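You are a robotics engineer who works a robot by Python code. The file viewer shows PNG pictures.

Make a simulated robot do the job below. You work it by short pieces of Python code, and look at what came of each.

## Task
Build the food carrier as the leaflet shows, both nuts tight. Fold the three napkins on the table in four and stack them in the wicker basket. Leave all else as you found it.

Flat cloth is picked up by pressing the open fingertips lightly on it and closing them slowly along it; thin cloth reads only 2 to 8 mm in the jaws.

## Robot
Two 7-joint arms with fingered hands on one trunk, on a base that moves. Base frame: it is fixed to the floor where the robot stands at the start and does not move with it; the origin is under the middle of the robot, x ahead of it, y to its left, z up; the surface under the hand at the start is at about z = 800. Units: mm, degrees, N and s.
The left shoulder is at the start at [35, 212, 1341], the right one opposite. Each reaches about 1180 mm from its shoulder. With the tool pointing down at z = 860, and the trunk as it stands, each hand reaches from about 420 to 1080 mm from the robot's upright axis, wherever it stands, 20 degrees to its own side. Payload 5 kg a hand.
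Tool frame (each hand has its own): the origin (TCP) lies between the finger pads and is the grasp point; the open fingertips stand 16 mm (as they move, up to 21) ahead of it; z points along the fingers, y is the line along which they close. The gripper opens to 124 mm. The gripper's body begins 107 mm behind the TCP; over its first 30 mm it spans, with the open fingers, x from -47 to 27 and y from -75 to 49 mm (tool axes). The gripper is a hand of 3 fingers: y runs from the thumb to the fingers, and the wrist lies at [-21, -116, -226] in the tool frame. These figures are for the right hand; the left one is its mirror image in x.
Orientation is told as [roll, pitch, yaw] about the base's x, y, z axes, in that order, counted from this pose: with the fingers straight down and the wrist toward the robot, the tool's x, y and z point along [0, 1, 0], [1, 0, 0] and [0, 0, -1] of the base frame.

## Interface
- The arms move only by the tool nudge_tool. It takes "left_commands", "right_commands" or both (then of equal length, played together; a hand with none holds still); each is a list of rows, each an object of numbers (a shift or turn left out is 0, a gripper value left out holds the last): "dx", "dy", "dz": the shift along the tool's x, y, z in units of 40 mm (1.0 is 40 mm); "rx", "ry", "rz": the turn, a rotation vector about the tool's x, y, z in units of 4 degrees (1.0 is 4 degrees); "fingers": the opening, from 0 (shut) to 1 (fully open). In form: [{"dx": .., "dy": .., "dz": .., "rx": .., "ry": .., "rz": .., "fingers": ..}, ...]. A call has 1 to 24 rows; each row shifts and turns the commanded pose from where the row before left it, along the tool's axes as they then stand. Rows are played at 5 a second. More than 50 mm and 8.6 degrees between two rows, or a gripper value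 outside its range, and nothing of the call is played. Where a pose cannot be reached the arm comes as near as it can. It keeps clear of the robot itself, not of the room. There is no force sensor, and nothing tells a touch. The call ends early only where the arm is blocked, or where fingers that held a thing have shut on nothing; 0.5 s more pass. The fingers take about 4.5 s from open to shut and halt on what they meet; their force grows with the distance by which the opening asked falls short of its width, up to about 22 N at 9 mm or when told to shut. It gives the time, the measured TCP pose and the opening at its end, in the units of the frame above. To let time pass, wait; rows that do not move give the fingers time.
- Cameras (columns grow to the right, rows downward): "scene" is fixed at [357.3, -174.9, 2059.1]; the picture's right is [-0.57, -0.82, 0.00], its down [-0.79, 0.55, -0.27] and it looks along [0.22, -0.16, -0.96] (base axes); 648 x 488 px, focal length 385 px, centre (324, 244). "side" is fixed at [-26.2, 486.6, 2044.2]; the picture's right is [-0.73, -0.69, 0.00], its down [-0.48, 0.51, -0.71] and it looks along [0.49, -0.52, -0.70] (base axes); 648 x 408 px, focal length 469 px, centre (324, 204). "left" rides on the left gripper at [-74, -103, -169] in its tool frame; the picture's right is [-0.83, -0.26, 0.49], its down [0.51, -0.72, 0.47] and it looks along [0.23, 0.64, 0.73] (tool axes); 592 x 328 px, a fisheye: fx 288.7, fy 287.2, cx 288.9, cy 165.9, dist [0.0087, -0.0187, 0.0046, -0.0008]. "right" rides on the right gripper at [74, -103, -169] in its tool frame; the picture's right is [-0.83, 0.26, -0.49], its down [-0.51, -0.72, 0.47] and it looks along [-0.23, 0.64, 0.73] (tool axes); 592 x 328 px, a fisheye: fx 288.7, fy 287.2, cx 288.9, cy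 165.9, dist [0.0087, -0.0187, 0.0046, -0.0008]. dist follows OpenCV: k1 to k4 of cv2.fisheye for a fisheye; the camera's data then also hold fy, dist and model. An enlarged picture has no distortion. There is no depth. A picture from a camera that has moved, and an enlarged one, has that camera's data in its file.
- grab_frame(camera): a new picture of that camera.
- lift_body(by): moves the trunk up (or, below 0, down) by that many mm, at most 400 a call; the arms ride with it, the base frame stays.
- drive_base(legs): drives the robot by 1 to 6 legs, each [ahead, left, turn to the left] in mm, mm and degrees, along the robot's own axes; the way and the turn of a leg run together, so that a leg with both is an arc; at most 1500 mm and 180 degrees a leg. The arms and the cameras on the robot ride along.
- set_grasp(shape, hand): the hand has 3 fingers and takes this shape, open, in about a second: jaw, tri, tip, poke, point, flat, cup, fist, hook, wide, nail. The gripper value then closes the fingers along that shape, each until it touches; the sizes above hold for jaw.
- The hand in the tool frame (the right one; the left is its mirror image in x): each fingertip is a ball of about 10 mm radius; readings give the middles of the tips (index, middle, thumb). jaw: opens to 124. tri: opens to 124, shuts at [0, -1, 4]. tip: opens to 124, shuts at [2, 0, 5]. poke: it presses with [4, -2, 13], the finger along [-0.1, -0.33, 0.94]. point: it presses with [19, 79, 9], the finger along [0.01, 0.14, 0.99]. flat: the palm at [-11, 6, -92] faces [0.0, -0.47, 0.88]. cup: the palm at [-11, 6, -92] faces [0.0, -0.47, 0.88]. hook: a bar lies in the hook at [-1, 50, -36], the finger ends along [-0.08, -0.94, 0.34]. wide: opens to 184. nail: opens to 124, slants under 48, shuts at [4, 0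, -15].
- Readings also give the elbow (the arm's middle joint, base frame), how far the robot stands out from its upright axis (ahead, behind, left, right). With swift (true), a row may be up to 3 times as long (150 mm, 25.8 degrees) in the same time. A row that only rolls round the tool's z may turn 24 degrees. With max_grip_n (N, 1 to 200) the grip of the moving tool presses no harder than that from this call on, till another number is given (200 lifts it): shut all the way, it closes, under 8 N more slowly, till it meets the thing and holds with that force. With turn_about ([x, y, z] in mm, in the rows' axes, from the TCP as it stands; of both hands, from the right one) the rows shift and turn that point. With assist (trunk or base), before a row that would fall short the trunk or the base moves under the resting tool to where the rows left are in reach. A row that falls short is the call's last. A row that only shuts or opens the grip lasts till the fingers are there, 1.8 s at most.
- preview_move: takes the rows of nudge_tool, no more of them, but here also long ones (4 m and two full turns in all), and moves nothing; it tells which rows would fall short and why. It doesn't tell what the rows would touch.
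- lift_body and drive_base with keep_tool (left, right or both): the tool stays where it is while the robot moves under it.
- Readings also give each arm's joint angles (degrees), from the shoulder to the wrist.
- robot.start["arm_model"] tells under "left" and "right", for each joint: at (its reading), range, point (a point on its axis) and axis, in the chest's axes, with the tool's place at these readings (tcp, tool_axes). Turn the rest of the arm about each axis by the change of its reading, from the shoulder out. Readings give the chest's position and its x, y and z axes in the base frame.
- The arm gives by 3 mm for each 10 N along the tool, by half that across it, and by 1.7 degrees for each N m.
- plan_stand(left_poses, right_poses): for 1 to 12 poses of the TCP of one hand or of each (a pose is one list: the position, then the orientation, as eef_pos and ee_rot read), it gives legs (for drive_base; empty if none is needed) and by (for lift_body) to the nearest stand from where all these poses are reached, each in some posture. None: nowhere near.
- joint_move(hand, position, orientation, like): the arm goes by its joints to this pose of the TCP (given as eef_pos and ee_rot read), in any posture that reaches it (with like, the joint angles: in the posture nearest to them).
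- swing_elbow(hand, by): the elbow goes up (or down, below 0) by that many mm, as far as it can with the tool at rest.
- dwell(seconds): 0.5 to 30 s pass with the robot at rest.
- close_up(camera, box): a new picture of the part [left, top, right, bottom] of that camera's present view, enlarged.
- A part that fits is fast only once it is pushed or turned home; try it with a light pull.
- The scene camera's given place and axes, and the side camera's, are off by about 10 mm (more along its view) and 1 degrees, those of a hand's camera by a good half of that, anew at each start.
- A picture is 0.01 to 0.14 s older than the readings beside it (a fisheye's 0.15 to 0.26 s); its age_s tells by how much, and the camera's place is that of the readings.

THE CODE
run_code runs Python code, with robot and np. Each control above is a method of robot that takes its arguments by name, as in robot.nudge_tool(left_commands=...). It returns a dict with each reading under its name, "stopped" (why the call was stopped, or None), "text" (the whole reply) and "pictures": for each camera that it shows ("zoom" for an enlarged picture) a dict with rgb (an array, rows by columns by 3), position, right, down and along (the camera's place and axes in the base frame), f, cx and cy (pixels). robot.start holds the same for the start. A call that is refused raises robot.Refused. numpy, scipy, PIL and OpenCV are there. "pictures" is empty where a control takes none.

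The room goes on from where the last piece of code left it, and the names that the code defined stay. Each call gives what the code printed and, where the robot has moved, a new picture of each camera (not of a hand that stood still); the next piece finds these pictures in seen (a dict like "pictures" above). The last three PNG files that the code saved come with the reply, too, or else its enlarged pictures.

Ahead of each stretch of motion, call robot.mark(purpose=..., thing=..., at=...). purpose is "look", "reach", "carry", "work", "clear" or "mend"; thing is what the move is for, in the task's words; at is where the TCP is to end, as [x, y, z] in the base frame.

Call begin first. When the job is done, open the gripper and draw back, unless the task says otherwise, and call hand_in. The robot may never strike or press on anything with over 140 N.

Request:
begin()

```text
The code runs in /workdir/runs/start0.
clock: 0.0
left_eef_pos: [748.6, -29.1, 974.2]
left_ee_rot: [-0.3, 0.1, 0.3]
left_width: 123.8
left_shape: jaw
left_fingertips: [[-9.1, 71.2, 3.7], [15.7, 70.5, 4.7], [-0.3, -72.1, 2.1]]
left_joint angles: [59.4, 14.8, -46.0, 99.0, 15.4, -93.2, 47.1]
left_elbow: [379.2, 309.0, 1021.0]
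right_eef_pos: [611.3, -581.4, 1010.8]
right_ee_rot: [-0.1, -0.5, 0.0]
right_width: 123.8
right_shape: jaw
right_fingertips: [[9.2, 70.8, 4.1], [-16.4, 71.9, 5.4], [0.3, -72.2, 1.9]]
right_joint angles: [6.6, 80.3, 3.9, 106.0, 67.6, -51.9, 19.4]
right_elbow: [57.9, -684.0, 1258.0]
trunk travel left (down, up): [-525.0, 39.0]
robot x, y, heading: [2.2, 0.7, -0.0]
stands out: [840.0, 260.0, 390.0, 760.0]
chest position: [15.8, 0.2, 1346.3]
chest axes: [[0.9644, 0.0, -0.2645], [0.0, 1.0, 0.0], [0.2645, 0.0, 0.9644]]
at 0 s; pictures: scene, right, left, side
```

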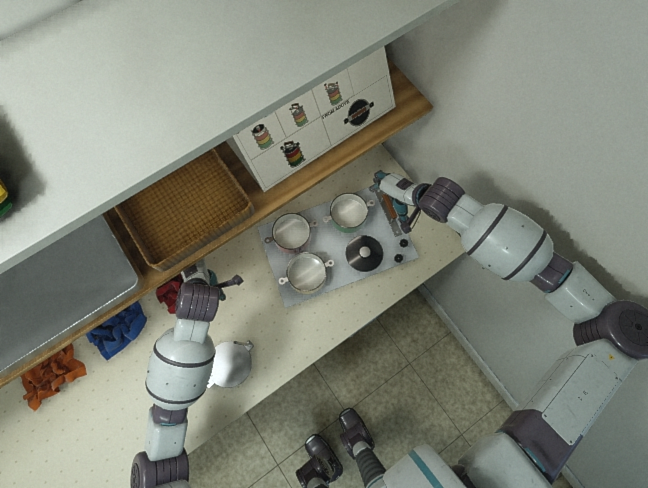

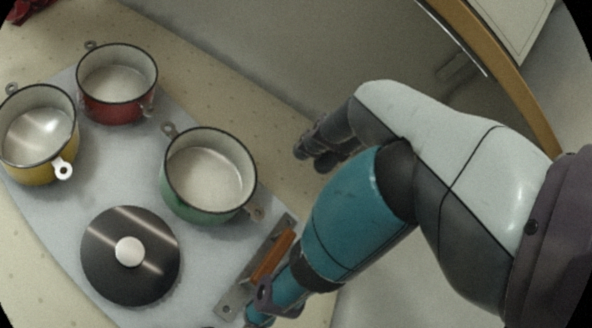

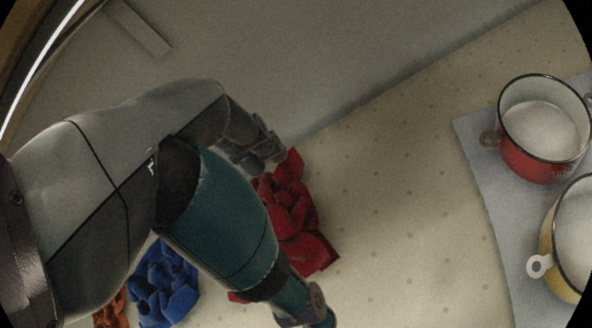

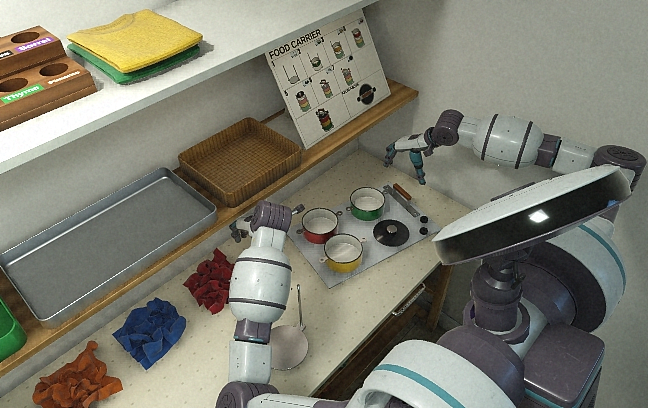

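```python
from PIL import Image
import numpy as np, cv2, json
def save(p,name):
    Image.fromarray(p['rgb']).save(name)
print(robot.start.keys())
print(json.dumps(robot.start['arm_model'])[:4000])
r=robot.close_up(camera='side',box=[260,5,400,155]); print(r['text']); print({k:v for k,v in r['pictures']['zoom'].items() if k!='rgb'}, r['pictures']['zoom']['rgb'].shape)
save(r['pictures']['zoom'],'a.png')
r=robot.close_up(camera='scene',box=[228,40,402,195]); save(r['pictures']['zoom'],'b.png')
r=robot.close_up(camera='scene',box=[250,170,430,315]); save(r['pictures']['zoom'],'c.png')
```

```text
dict_keys(['stopped', 'text', 'clock', 'left_eef_pos', 'left_ee_rot', 'left_width', 'left_shape', 'left_fingertips', 'left_joint angles', 'left_elbow', 'right_eef_pos', 'right_ee_rot', 'right_width', 'right_shape', 'right_fingertips', 'right_joint angles', 'right_elbow', 'trunk travel left (down, up)', 'robot x, y, heading', 'stands out', 'chest position', 'chest axes', 'pictures', 'arm_model'])
{"left": {"at": [59.38, 14.75, -46.02, 99.04, 15.42, -93.21, 47.15], "range": [[-66.0, 170.0], [-23.0, 147.0], [-147.0, 147.0], [2.0, 144.0], [-164.0, 164.0], [-115.0, 115.0], [-172.0, 172.0]], "point": [[20.0, 127.9, 0.0], [20.0, 211.7, 0.0], [139.4, 248.3, -70.7], [436.5, 308.6, -217.5], [521.8, 210.9, -150.8], [634.2, -7.5, 21.9], [677.7, -7.5, -11.8]], "axis": [[0.0, -1.0, 0.0], [0.5093, 0.0, 0.8606], [-0.8322, -0.2547, 0.4925], [-0.2143, -0.6715, -0.7093], [-0.3743, 0.7272, -0.5753], [-0.4465, -0.6851, -0.5755], [-0.7905, 0.0006, 0.6125]], "slides": [false, false, false, false, false, false, false], "tcp": [805.2, -29.3, -165.1], "tool_axes": [[-0.0037, 1.0, -0.0058], [0.9649, 0.0051, 0.2627], [0.2627, -0.0046, -0.9649]]}, "right": {"at": [6.57, 80.26, 3.88, 106.03, 67.6, -51.95, 19.38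], "range": [[-66.0, 170.0], [-23.0, 147.0], [-147.0, 147.0], [2.0, 144.0], [-164.0, 164.0], [-115.0, 115.0], [-172.0, 172.0]], "point": [[20.0, -128.0, 0.0], [20.0, -211.7, 0.0], [22.8, -353.2, -24.1], [64.6, -683.7, -73.9], [207.8, -680.9, -46.8], [490.1, -602.5, 19.1], [533.9, -602.6, -14.0]], "axis": [[0.0, -1.0, 0.0], [-0.9934, 0.0, -0.1144], [0.0194, -0.9856, -0.168], [-0.1797, -0.1687, 0.9691], [0.9399, 0.2611, 0.2198], [0.1998, -0.943, 0.2661], [0.7973, -0.0014, -0.6036]], "slides": [false, false, false, false, false, false, false], "tcp": [663.1, -581.5, -166.1], "tool_axes": [[0.0005, 1.0, -0.0017], [0.9619, 0.0, 0.2735], [0.2735, -0.0018, -0.9619]]}}
2.72 times; it has an f, cx and cy of its own
{'position': array([ -26.2,  486.6, 2044.2]), 'right': array([-0.7281, -0.6854,  0.    ]), 'down': array([-0.4797,  0.5096, -0.7143]), 'along': array([ 0.4896, -0.5201, -0.6998]), 'f': 1275.2, 'cx': 307.7, 'cy': 541.3, 'age_s': 0.119} (408, 648, 3)
at 0 s; pictures: a.png, b.png, c.png
```

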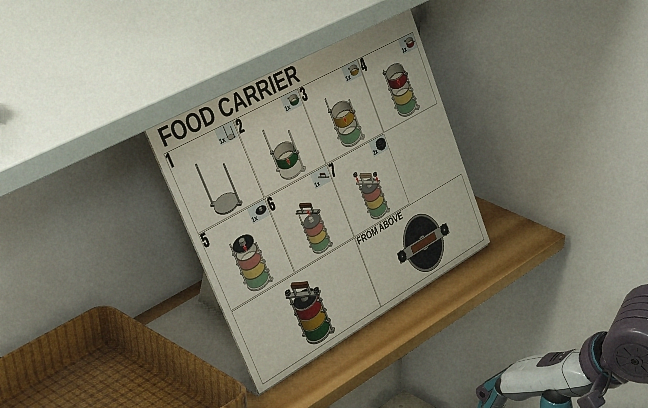

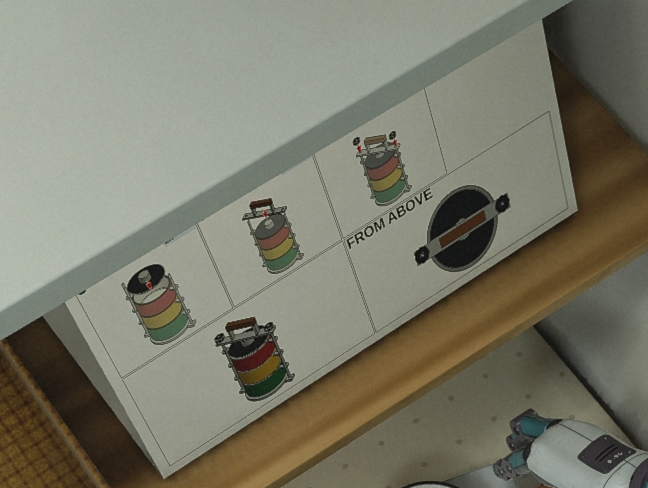

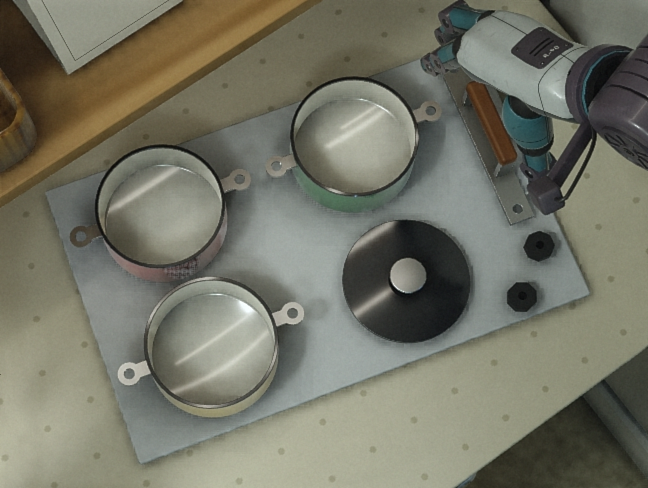

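```python
def zoom(cam,box,name,up=1):
    r=robot.close_up(camera=cam,box=box); p=r['pictures']['zoom']
    im=Image.fromarray(p['rgb'])
    if up!=1: im=im.resize((int(im.width*up),int(im.height*up)),Image.LANCZOS)
    im.save(name); return p
zoom('side',[270,25,360,95],'a.png',2)
zoom('side',[290,60,390,140],'b.png',2)
zoom('scene',[235,75,385,180],'c.png',2)
```

```text
at 0 s; pictures: a.png, b.png, c.png
```

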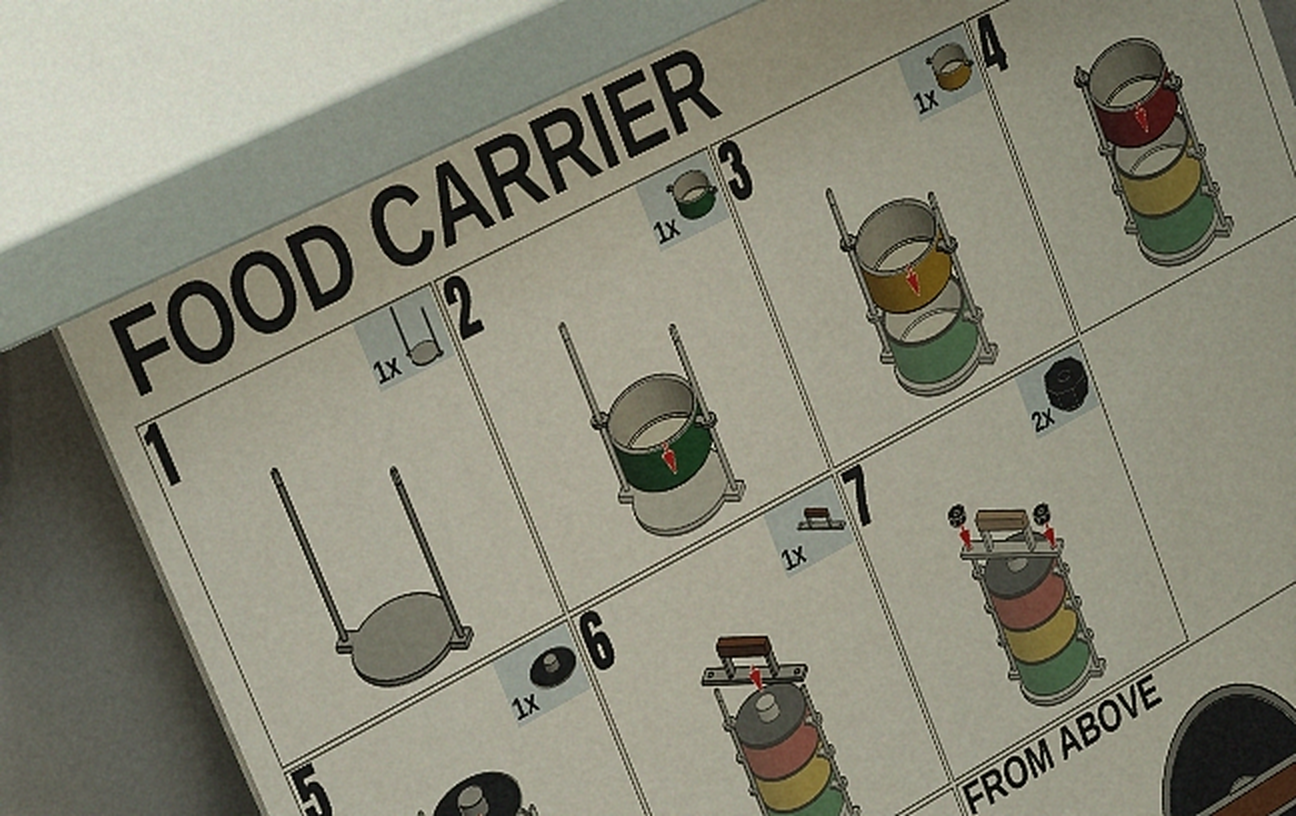

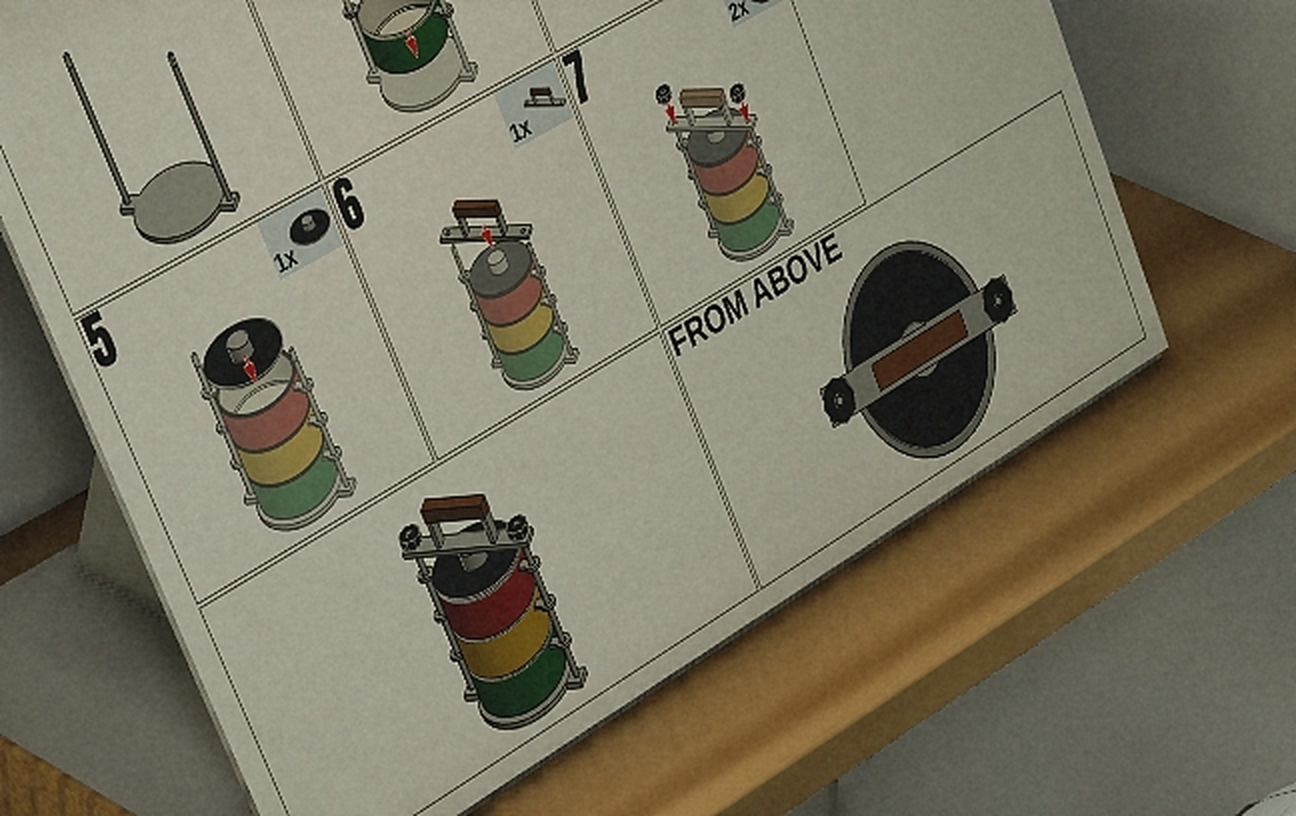

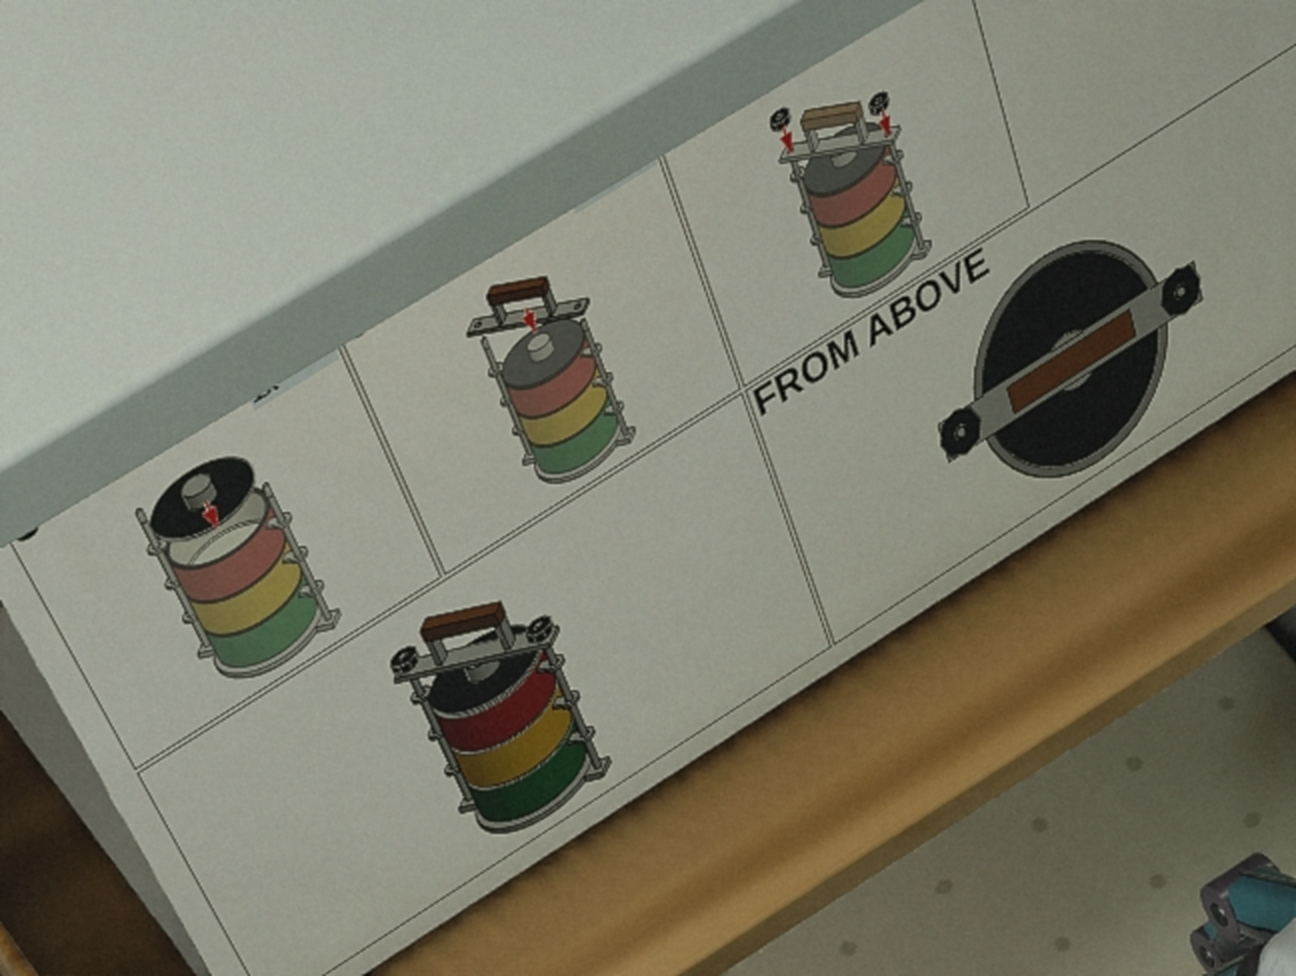

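```python
zoom('side',[245,275,335,380],'a.png',2)
zoom('scene',[190,325,270,400],'b.png',2)
zoom('side',[20,230,250,408],'c.png',2)
```

```text
at 0 s; pictures: a.png, b.png, c.png
```

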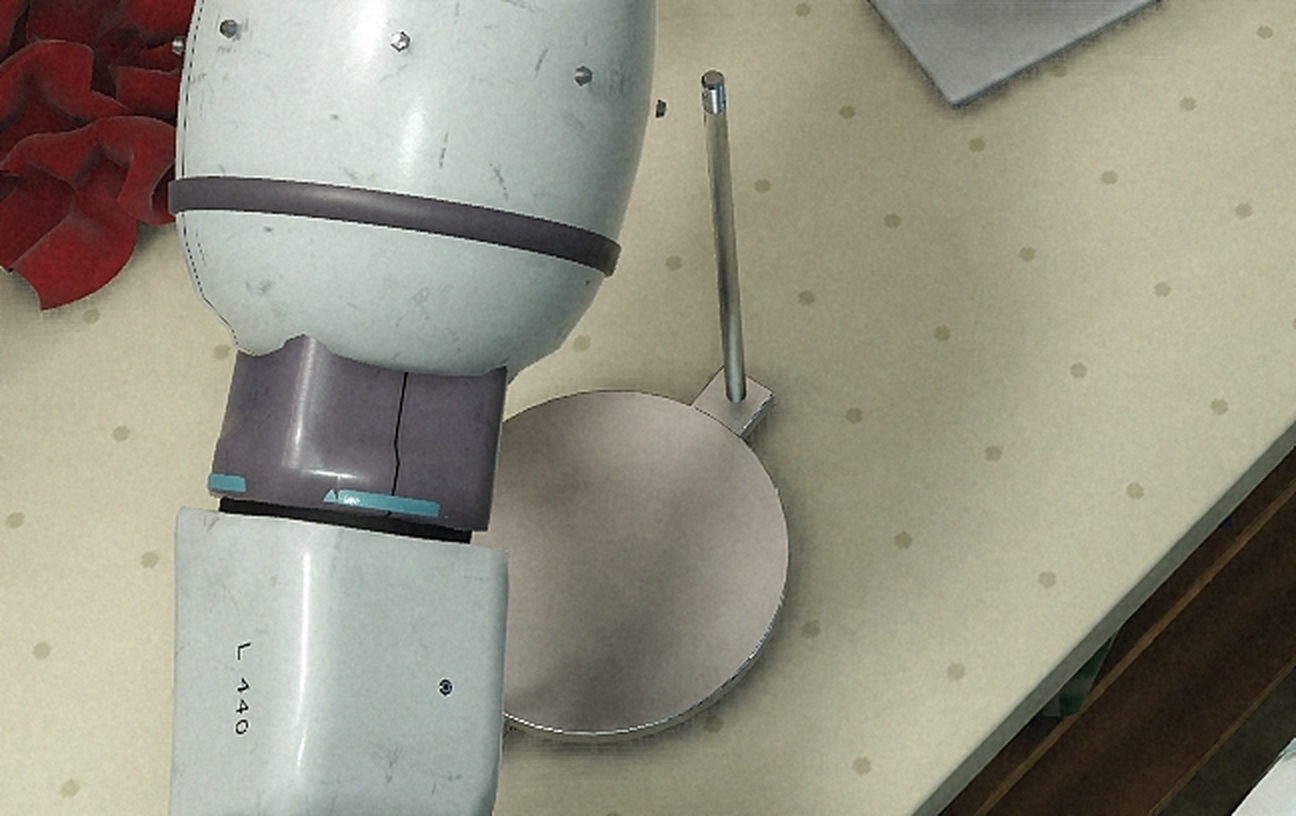

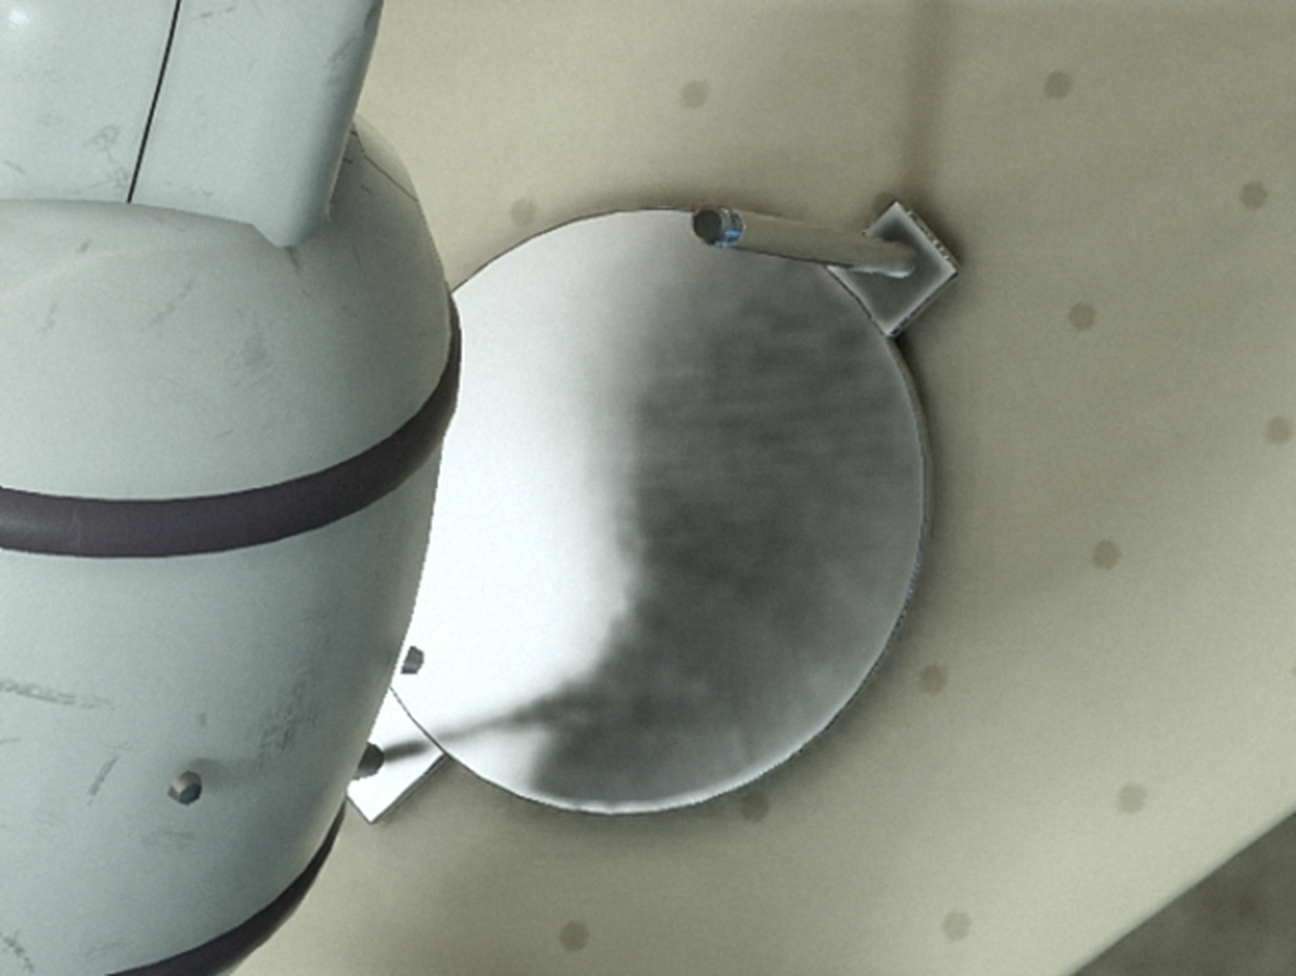

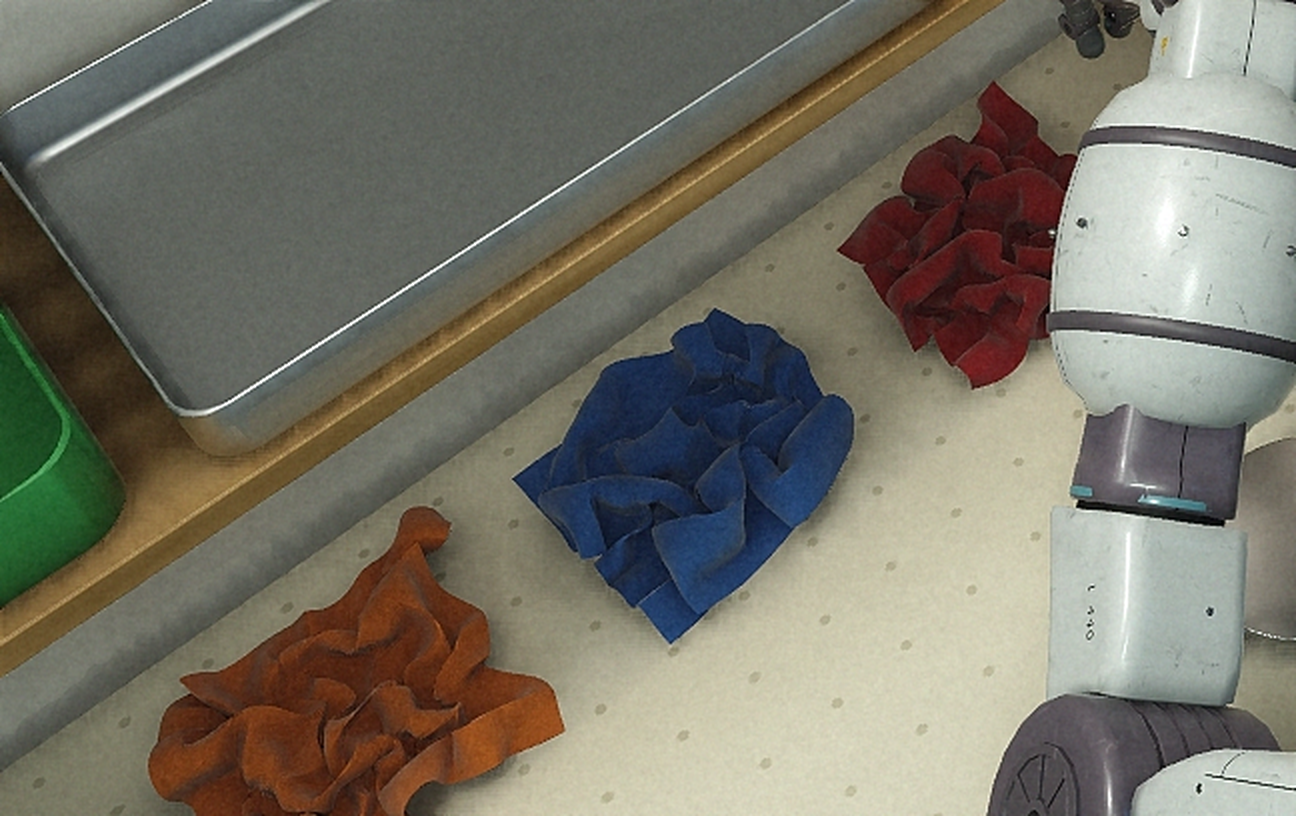

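```python
zoom('side',[290,170,440,290],'a.png',2)
zoom('scene',[10,265,200,420],'b.png',2)
zoom('scene',[90,130,270,290],'c.png',2)
```

```text
at 0 s; pictures: a.png, b.png, c.png
```

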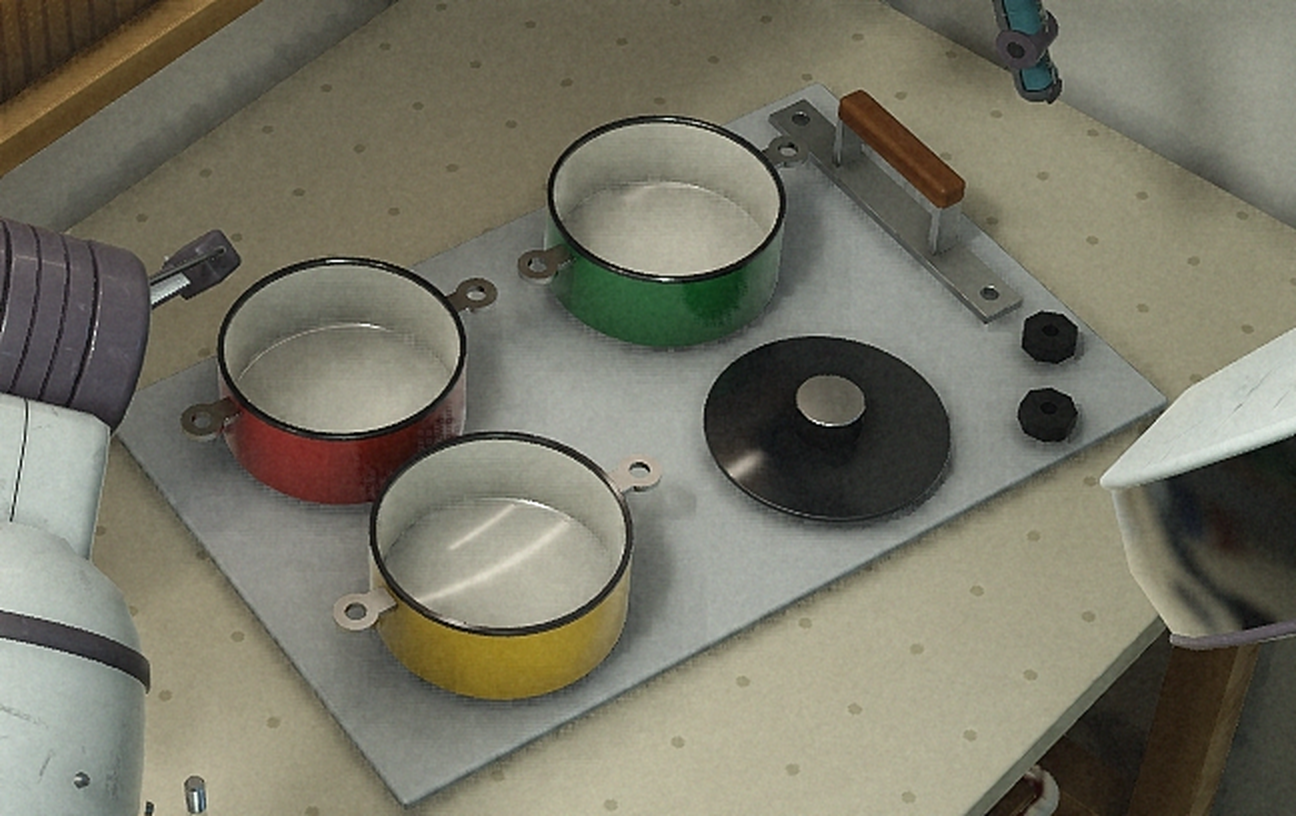

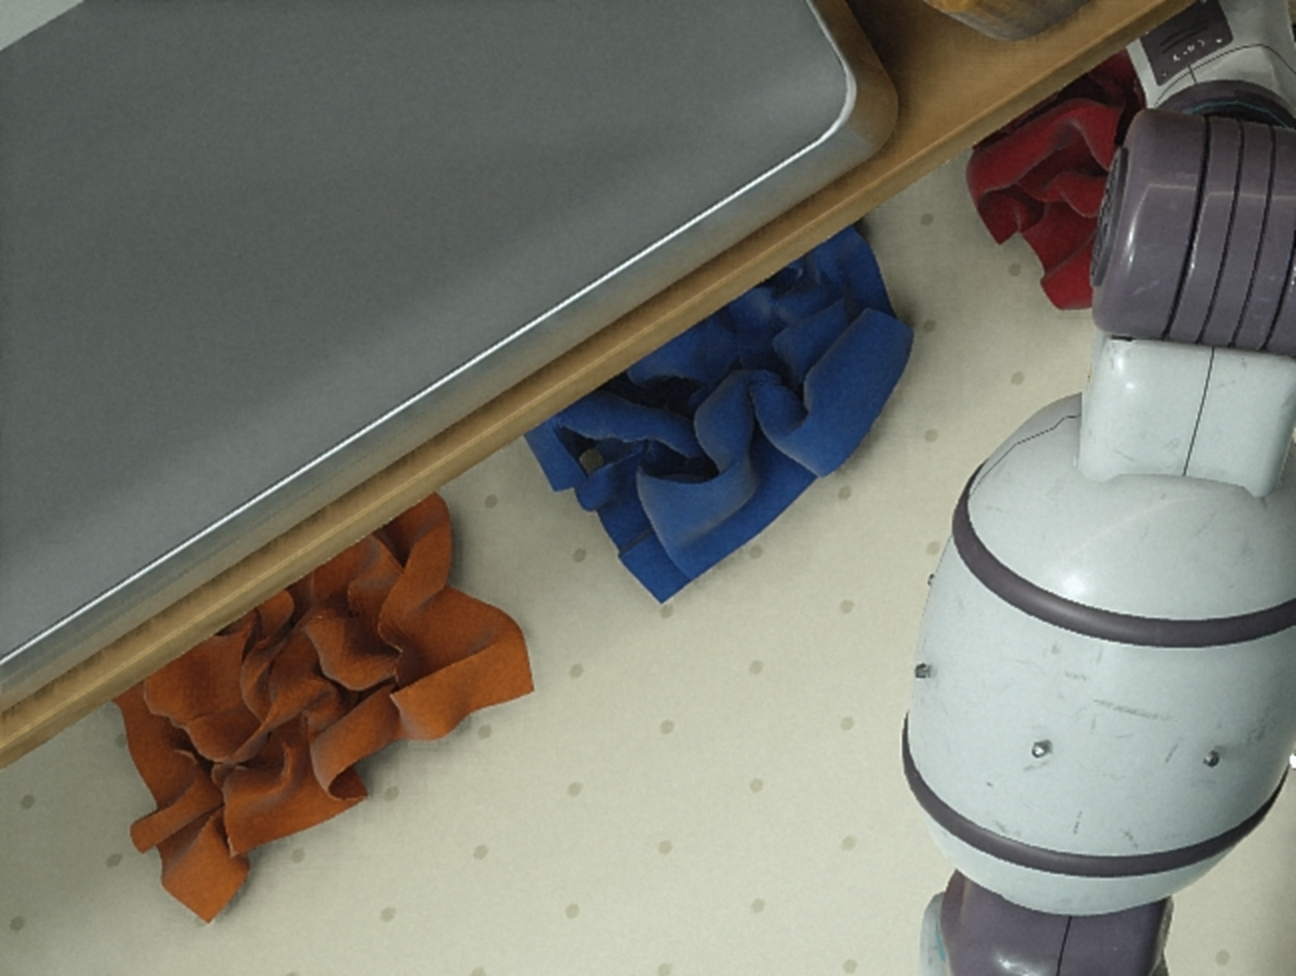

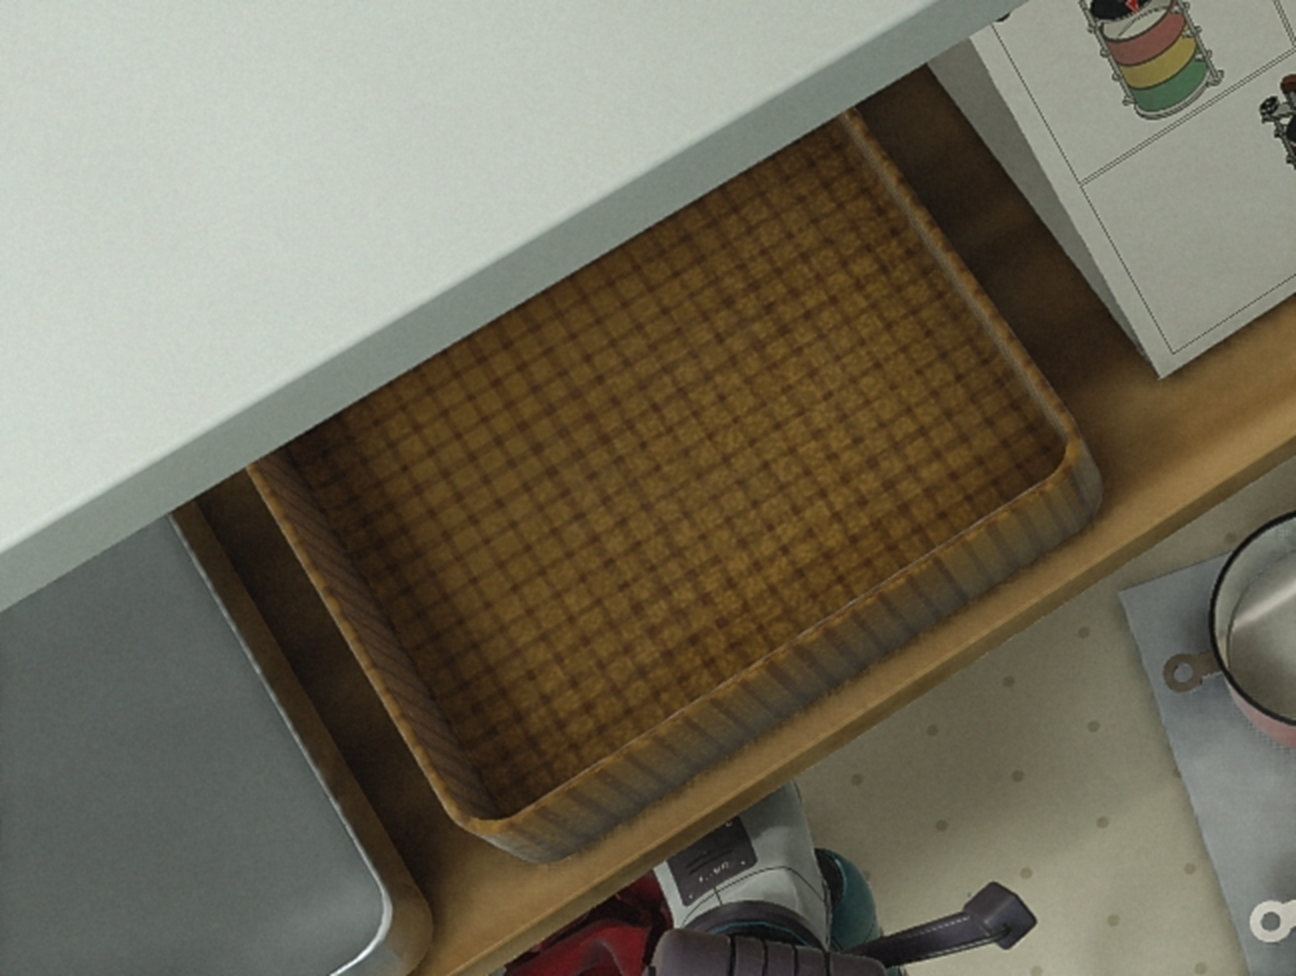

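```python
from scipy.spatial.transform import Rotation as Rot
from scipy.optimize import least_squares
np.set_printoptions(precision=1,suppress=True,linewidth=160)
S0=robot.start['pictures']
for k,p in S0.items(): print(k,{a:b for a,b in p.items() if a!='rgb'})
def camR(p):
    R=np.array([p['right'],p['down'],p['along']],float).T
    u,s,vt=np.linalg.svd(R); return u@vt
def ray(p,u,v):
    if 'dist' in p and p.get('dist') is not None:
        x=(u-p['cx'])/p['f']; y=(v-p['cy'])/p['fy']; td=np.hypot(x,y); k=p['dist']; t=td
        for _ in range(10): t=td/(1+k[0]*t**2+k[1]*t**4+k[2]*t**6+k[3]*t**8)
        d=np.array([x/max(td,1e-9)*np.sin(t),y/max(td,1e-9)*np.sin(t),np.cos(t)])
    else:
        d=np.array([(u-p['cx'])/p['f'],(v-p['cy'])/p.get('fy',p['f']),1.]); d/=np.linalg.norm(d)
    return np.array(p['position'],float),camR(p)@d
def proj(p,X):
    X=np.atleast_2d(np.array(X,float)); c=(X-np.array(p['position']))@camR(p)
    if 'dist' in p and p.get('dist') is not None:
        r=np.hypot(c[:,0],c[:,1]); t=np.arctan2(r,c[:,2]); k=p['dist']
        td=t*(1+k[0]*t**2+k[1]*t**4+k[2]*t**6+k[3]*t**8)
        return np.c_[p['cx']+p['f']*td*c[:,0]/r,p['cy']+p['fy']*td*c[:,1]/r]
    return np.c_[p['cx']+p['f']*c[:,0]/c[:,2],p['cy']+p.get('fy',p['f'])*c[:,1]/c[:,2]]
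def onz(p,u,v,z):
    o,d=ray(p,u,v); return o+d*(z-o[2])/d[2]
def tri(*obs):
    A=np.zeros((3,3));b=np.zeros(3);rs=[]
    for p,u,v in obs:
        o,d=ray(p,u,v); M=np.eye(3)-np.outer(d,d); A+=M; b+=M@o; rs.append((o,M))
    X=np.linalg.solve(A,b); return X,[round(float(np.linalg.norm(M@(X-o))),1) for o,M in rs]
sc,sd=S0['scene'],S0['side']
pts={'matcorner near-left':((289,307),(330,288)),'mat far right?':((414,259),(436,227)),
'lid knob':((365,252),(391,229)),'nut1':((403,243),(424,219)),'nut2':((398,258),(424,231)),
'rodR top':((237,343),(298,286)),'basket corner FL':((160,265),(235,195)),'basket FR':((252,206),(302,152)),
'leaflet BL':((265,191),(306,148)),'leaflet BR':((396,107),(390,94)),'shelf corner':((433,107),(418,92))}
for k,(a,b) in pts.items(): print(k,*tri((sc,*a),(sd,*b)))
```

```text
scene {'position': array([ 357.3, -174.9, 2059.1]), 'right': array([-0.6, -0.8,  0. ]), 'down': array([-0.8,  0.6, -0.3]), 'along': array([ 0.2, -0.2, -1. ]), 'f': 385.4, 'cx': 324.0, 'cy': 244.0, 'age_s': 0.096}
right {'position': array([ 506.6, -508. , 1178.7]), 'right': array([ 0.3, -0.8,  0.5]), 'down': array([-0.7, -0.5, -0.5]), 'along': array([ 0.6, -0.2, -0.7]), 'f': 288.7, 'cx': 288.9, 'cy': 165.9, 'fy': 287.2, 'dist': array([ 0., -0.,  0., -0.]), 'model': 'fisheye', 'age_s': 0.231}
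left {'position': array([ 645.6, -101.9, 1143.3]), 'right': array([-0.3, -0.8, -0.5]), 'down': array([-0.7,  0.5, -0.5]), 'along': array([ 0.6,  0.2, -0.7]), 'f': 288.7, 'cx': 288.9, 'cy': 165.9, 'fy': 287.2, 'dist': array([ 0., -0.,  0., -0.]), 'model': 'fisheye', 'age_s': 0.182}
side {'position': array([ -26.2,  486.6, 2044.2]), 'right': array([-0.7, -0.7,  0. ]), 'down': array([-0.5,  0.5, -0.7]), 'along': array([ 0.5, -0.5, -0.7]), 'f': 468.8, 'cx': 324.0, 'cy': 204.0, 'age_s': 0.119}
matcorner near-left [ 542.6 -158.7  831.7] [9.7, 9.7]
mat far right? [ 433.2 -567.1  874. ] [7.2, 7.2]
lid knob [ 540.  -455.   872.4] [6.3, 6.3]
nut1 [ 492.2 -576.9  863.7] [3.1, 3.1]
nut2 [ 462.5 -535.   857.7] [2.8, 2.8]
rodR top [ 513.2    0.4 1031.5] [8.8, 8.8]
basket corner FL [ 717.6   15.4 1237.2] [4.7, 4.7]
basket FR [ 719.3 -222.7 1236.8] [4.7, 4.7]
leaflet BL [ 748.2 -269.3 1208.4] [6.8, 6.8]
leaflet BR [ 748.4 -665.1 1213.2] [5.9, 5.9]
shelf corner [ 694.3 -745.9 1208.5] [3.6, 3.6]
at 0 s; pictures: none, as the robot has not moved
```

```python
import time
np.set_printoptions(precision=2,suppress=True,linewidth=160)
def cu(cam,box):
    return robot.close_up(camera=cam,box=[float(b) for b in box])['pictures']['zoom']
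t=time.time()
def mosaic(cam,box,k=3):
    base=S0[cam]; H,W=base['rgb'].shape[:2]
    x0,y0,x1,y1=box; out=np.zeros((int((y1-y0)*k),int((x1-x0)*k),3),np.uint8)
    P=dict(base); P['f']=base['f']*k; P['cx']=(base['cx']-x0)*k; P['cy']=(base['cy']-y0)*k
    tw,th=W/k,H/k
    xs=np.arange(x0,x1,tw-4); ys=np.arange(y0,y1,th-4)
    for y in ys:
        for x in xs:
            xx=min(x,W-tw); yy=min(y,H-th)
            z=cu(cam,[xx,yy,xx+tw,yy+th])
            s=P['f']/z['f']
            M=np.array([[s,0,P['cx']-s*z['cx']],[0,s,P['cy']-s*z['cy']]])
            w=cv2.warpAffine(z['rgb'],M,out.shape[1::-1],flags=cv2.INTER_LINEAR)
            m=cv2.warpAffine(np.ones(z['rgb'].shape[:2],np.float32),M,out.shape[1::-1])>0.999
            out[m]=w[m]
    P['rgb']=out; return P
msc=mosaic('scene',[0,130,480,488],3); msd=mosaic('side',[0,140,480,408],3)
print(time.time()-t)
def ortho(p,z,xr,yr,s=1.0):
    # picture: up = +x, left = +y
    xs=np.arange(xr[1],xr[0],-1/s); ys=np.arange(yr[1],yr[0],-1/s)
    Y,X=np.meshgrid(ys,xs); uv=proj(p,np.c_[X.ravel(),Y.ravel(),np.full(X.size,z)])
    return cv2.remap(p['rgb'],uv[:,0].reshape(X.shape).astype(np.float32),uv[:,1].reshape(X.shape).astype(np.float32),cv2.INTER_CUBIC)
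a=ortho(msc,820,(300,1000),(-800,900),0.9); b=ortho(msd,820,(300,1000),(-800,900),0.9)
Image.fromarray(np.vstack([a,b])).save('a.png')
```

```text
5.435561895370483
at 0 s; pictures: a.png
```

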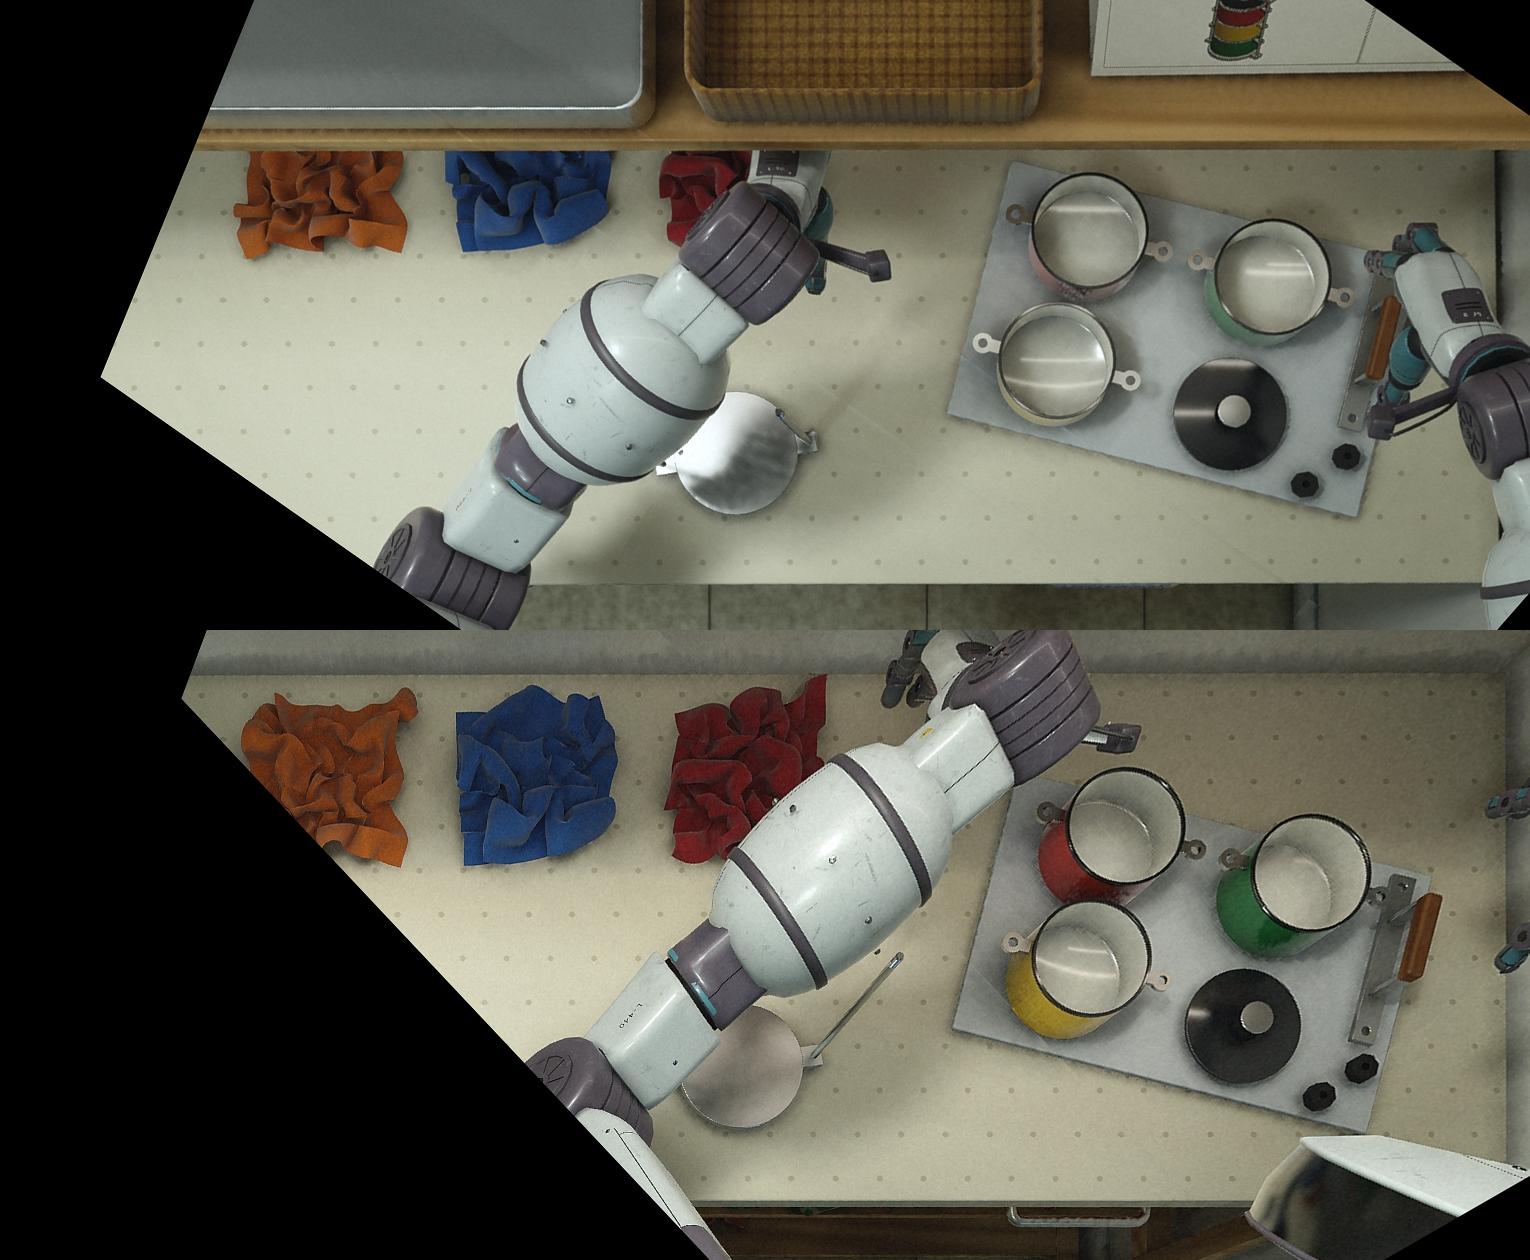

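```python
from scipy import ndimage as ndi
def find_dots(p,z,xr,yr,s=2.0,thr=0.035,dbg=None):
    o=ortho(p,z,xr,yr,s).astype(np.float32)
    g=o.mean(2)+1e-3
    valid=ndi.binary_erosion(g>8,iterations=int(10*s))
    bg=cv2.medianBlur(np.clip(g,0,255).astype(np.uint8),int(21*s)|1).astype(np.float32)+1e-3
    bg=cv2.GaussianBlur(bg,(0,0),2*s)
    d=(bg-g)/bg
    ds=cv2.GaussianBlur(d,(0,0),1.3*s)
    mx=(ds==ndi.maximum_filter(ds,size=int(15*s)))&(ds>thr)&(ds<0.3)&valid
    out=[]
    R=int(10*s)
    yy,xx=np.mgrid[-R:R+1,-R:R+1]; rr=np.hypot(xx,yy)/s
    for r,c in zip(*np.nonzero(mx)):
        if r<R or c<R or r>=g.shape[0]-R or c>=g.shape[1]-R: continue
        w=ds[r-R:r+R+1,c-R:c+R+1]; ring=(rr>6.5)&(rr<10)
        if np.abs(w[ring]).max()>0.4*ds[r,c]: continue
        col=o[r-R:r+R+1,c-R:c+R+1][ring].mean(0)
        if not(col[0]>col[2]*1.06 and col[1]>col[2]*1.04): continue
        ww=np.clip(w-0.35*ds[r,c],0,None)*(rr<6.5)
        cy=r+(ww*yy).sum()/ww.sum(); cx=c+(ww*xx).sum()/ww.sum()
        out.append([xr[1]-cy/s,yr[1]-cx/s,z])
    out=np.array(out).reshape(-1,3)
    if dbg:
        v=np.clip(o,0,255).astype(np.uint8).copy()
        for X in out: cv2.circle(v,(int((yr[1]-X[1])*s),int((xr[1]-X[0])*s)),int(7*s),(255,0,0),1)
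        Image.fromarray(v).resize((int(v.shape[1]/s*0.9),int(v.shape[0]/s*0.9))).save(dbg)
    return out
Dsc=find_dots(msc,810,(330,1000),(-800,900),dbg='a.png'); Dsd=find_dots(msd,810,(330,1000),(-800,900),dbg='b.png')
print(len(Dsc),len(Dsd))
print(Dsc[np.abs(Dsc[:,1]+120)<90]); print(Dsd[np.abs(Dsd[:,1]+120)<90])
```

```text
130 101
[[ 816.76  -49.52  810.  ]
 [ 816.82  -97.6   810.  ]
 [ 816.84 -146.54  810.  ]
 [ 816.9  -195.96  810.  ]
 [ 768.18 -122.51  810.  ]
 [ 768.21 -171.32  810.  ]
 [ 768.15  -74.08  810.  ]
 [ 719.37 -146.59  810.  ]
 [ 670.57  -74.09  810.  ]
 [ 670.52 -122.67  810.  ]
 [ 621.78 -147.13  810.  ]
 [ 621.67  -49.56  810.  ]
 [ 621.68  -97.69  810.  ]
 [ 572.72 -122.57  810.  ]
 [ 572.68  -74.31  810.  ]
 [ 523.54  -49.55  810.  ]
 [ 523.54  -97.99  810.  ]
 [ 523.51 -147.35  810.  ]
 [ 474.36  -74.27  810.  ]
 [ 474.68 -122.92  810.  ]
 [ 474.66 -172.02  810.  ]
 [ 425.46  -98.13  810.  ]
 [ 425.47 -147.34  810.  ]
 [ 425.51 -196.74  810.  ]
 [ 425.09  -49.69  810.  ]
 [ 376.04  -74.19  810.  ]
 [ 376.08 -122.96  810.  ]
 [ 376.27 -172.15  810.  ]]
[[ 937.07  -57.01  810.  ]
 [ 887.8   -32.21  810.  ]
 [ 641.23 -154.78  810.  ]
 [ 592.08 -130.34  810.  ]
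 [ 591.9   -32.44  810.  ]
 [ 591.85  -81.44  810.  ]
 [ 542.55  -56.81  810.  ]
 [ 542.53 -105.53  810.  ]
 [ 542.54 -154.85  810.  ]
 [ 493.22  -81.37  810.  ]
 [ 493.19 -179.97  810.  ]
 [ 493.37  -32.31  810.  ]
 [ 493.11 -130.59  810.  ]
 [ 443.92 -105.6   810.  ]
 [ 443.75 -155.1   810.  ]
 [ 443.67  -56.74  810.  ]
 [ 443.72 -205.04  810.  ]
 [ 394.4   -81.67  810.  ]
 [ 394.46 -130.61  810.  ]
 [ 394.42  -32.21  810.  ]
 [ 394.37 -180.16  810.  ]]
at 0 s; pictures: a.png, b.png
```

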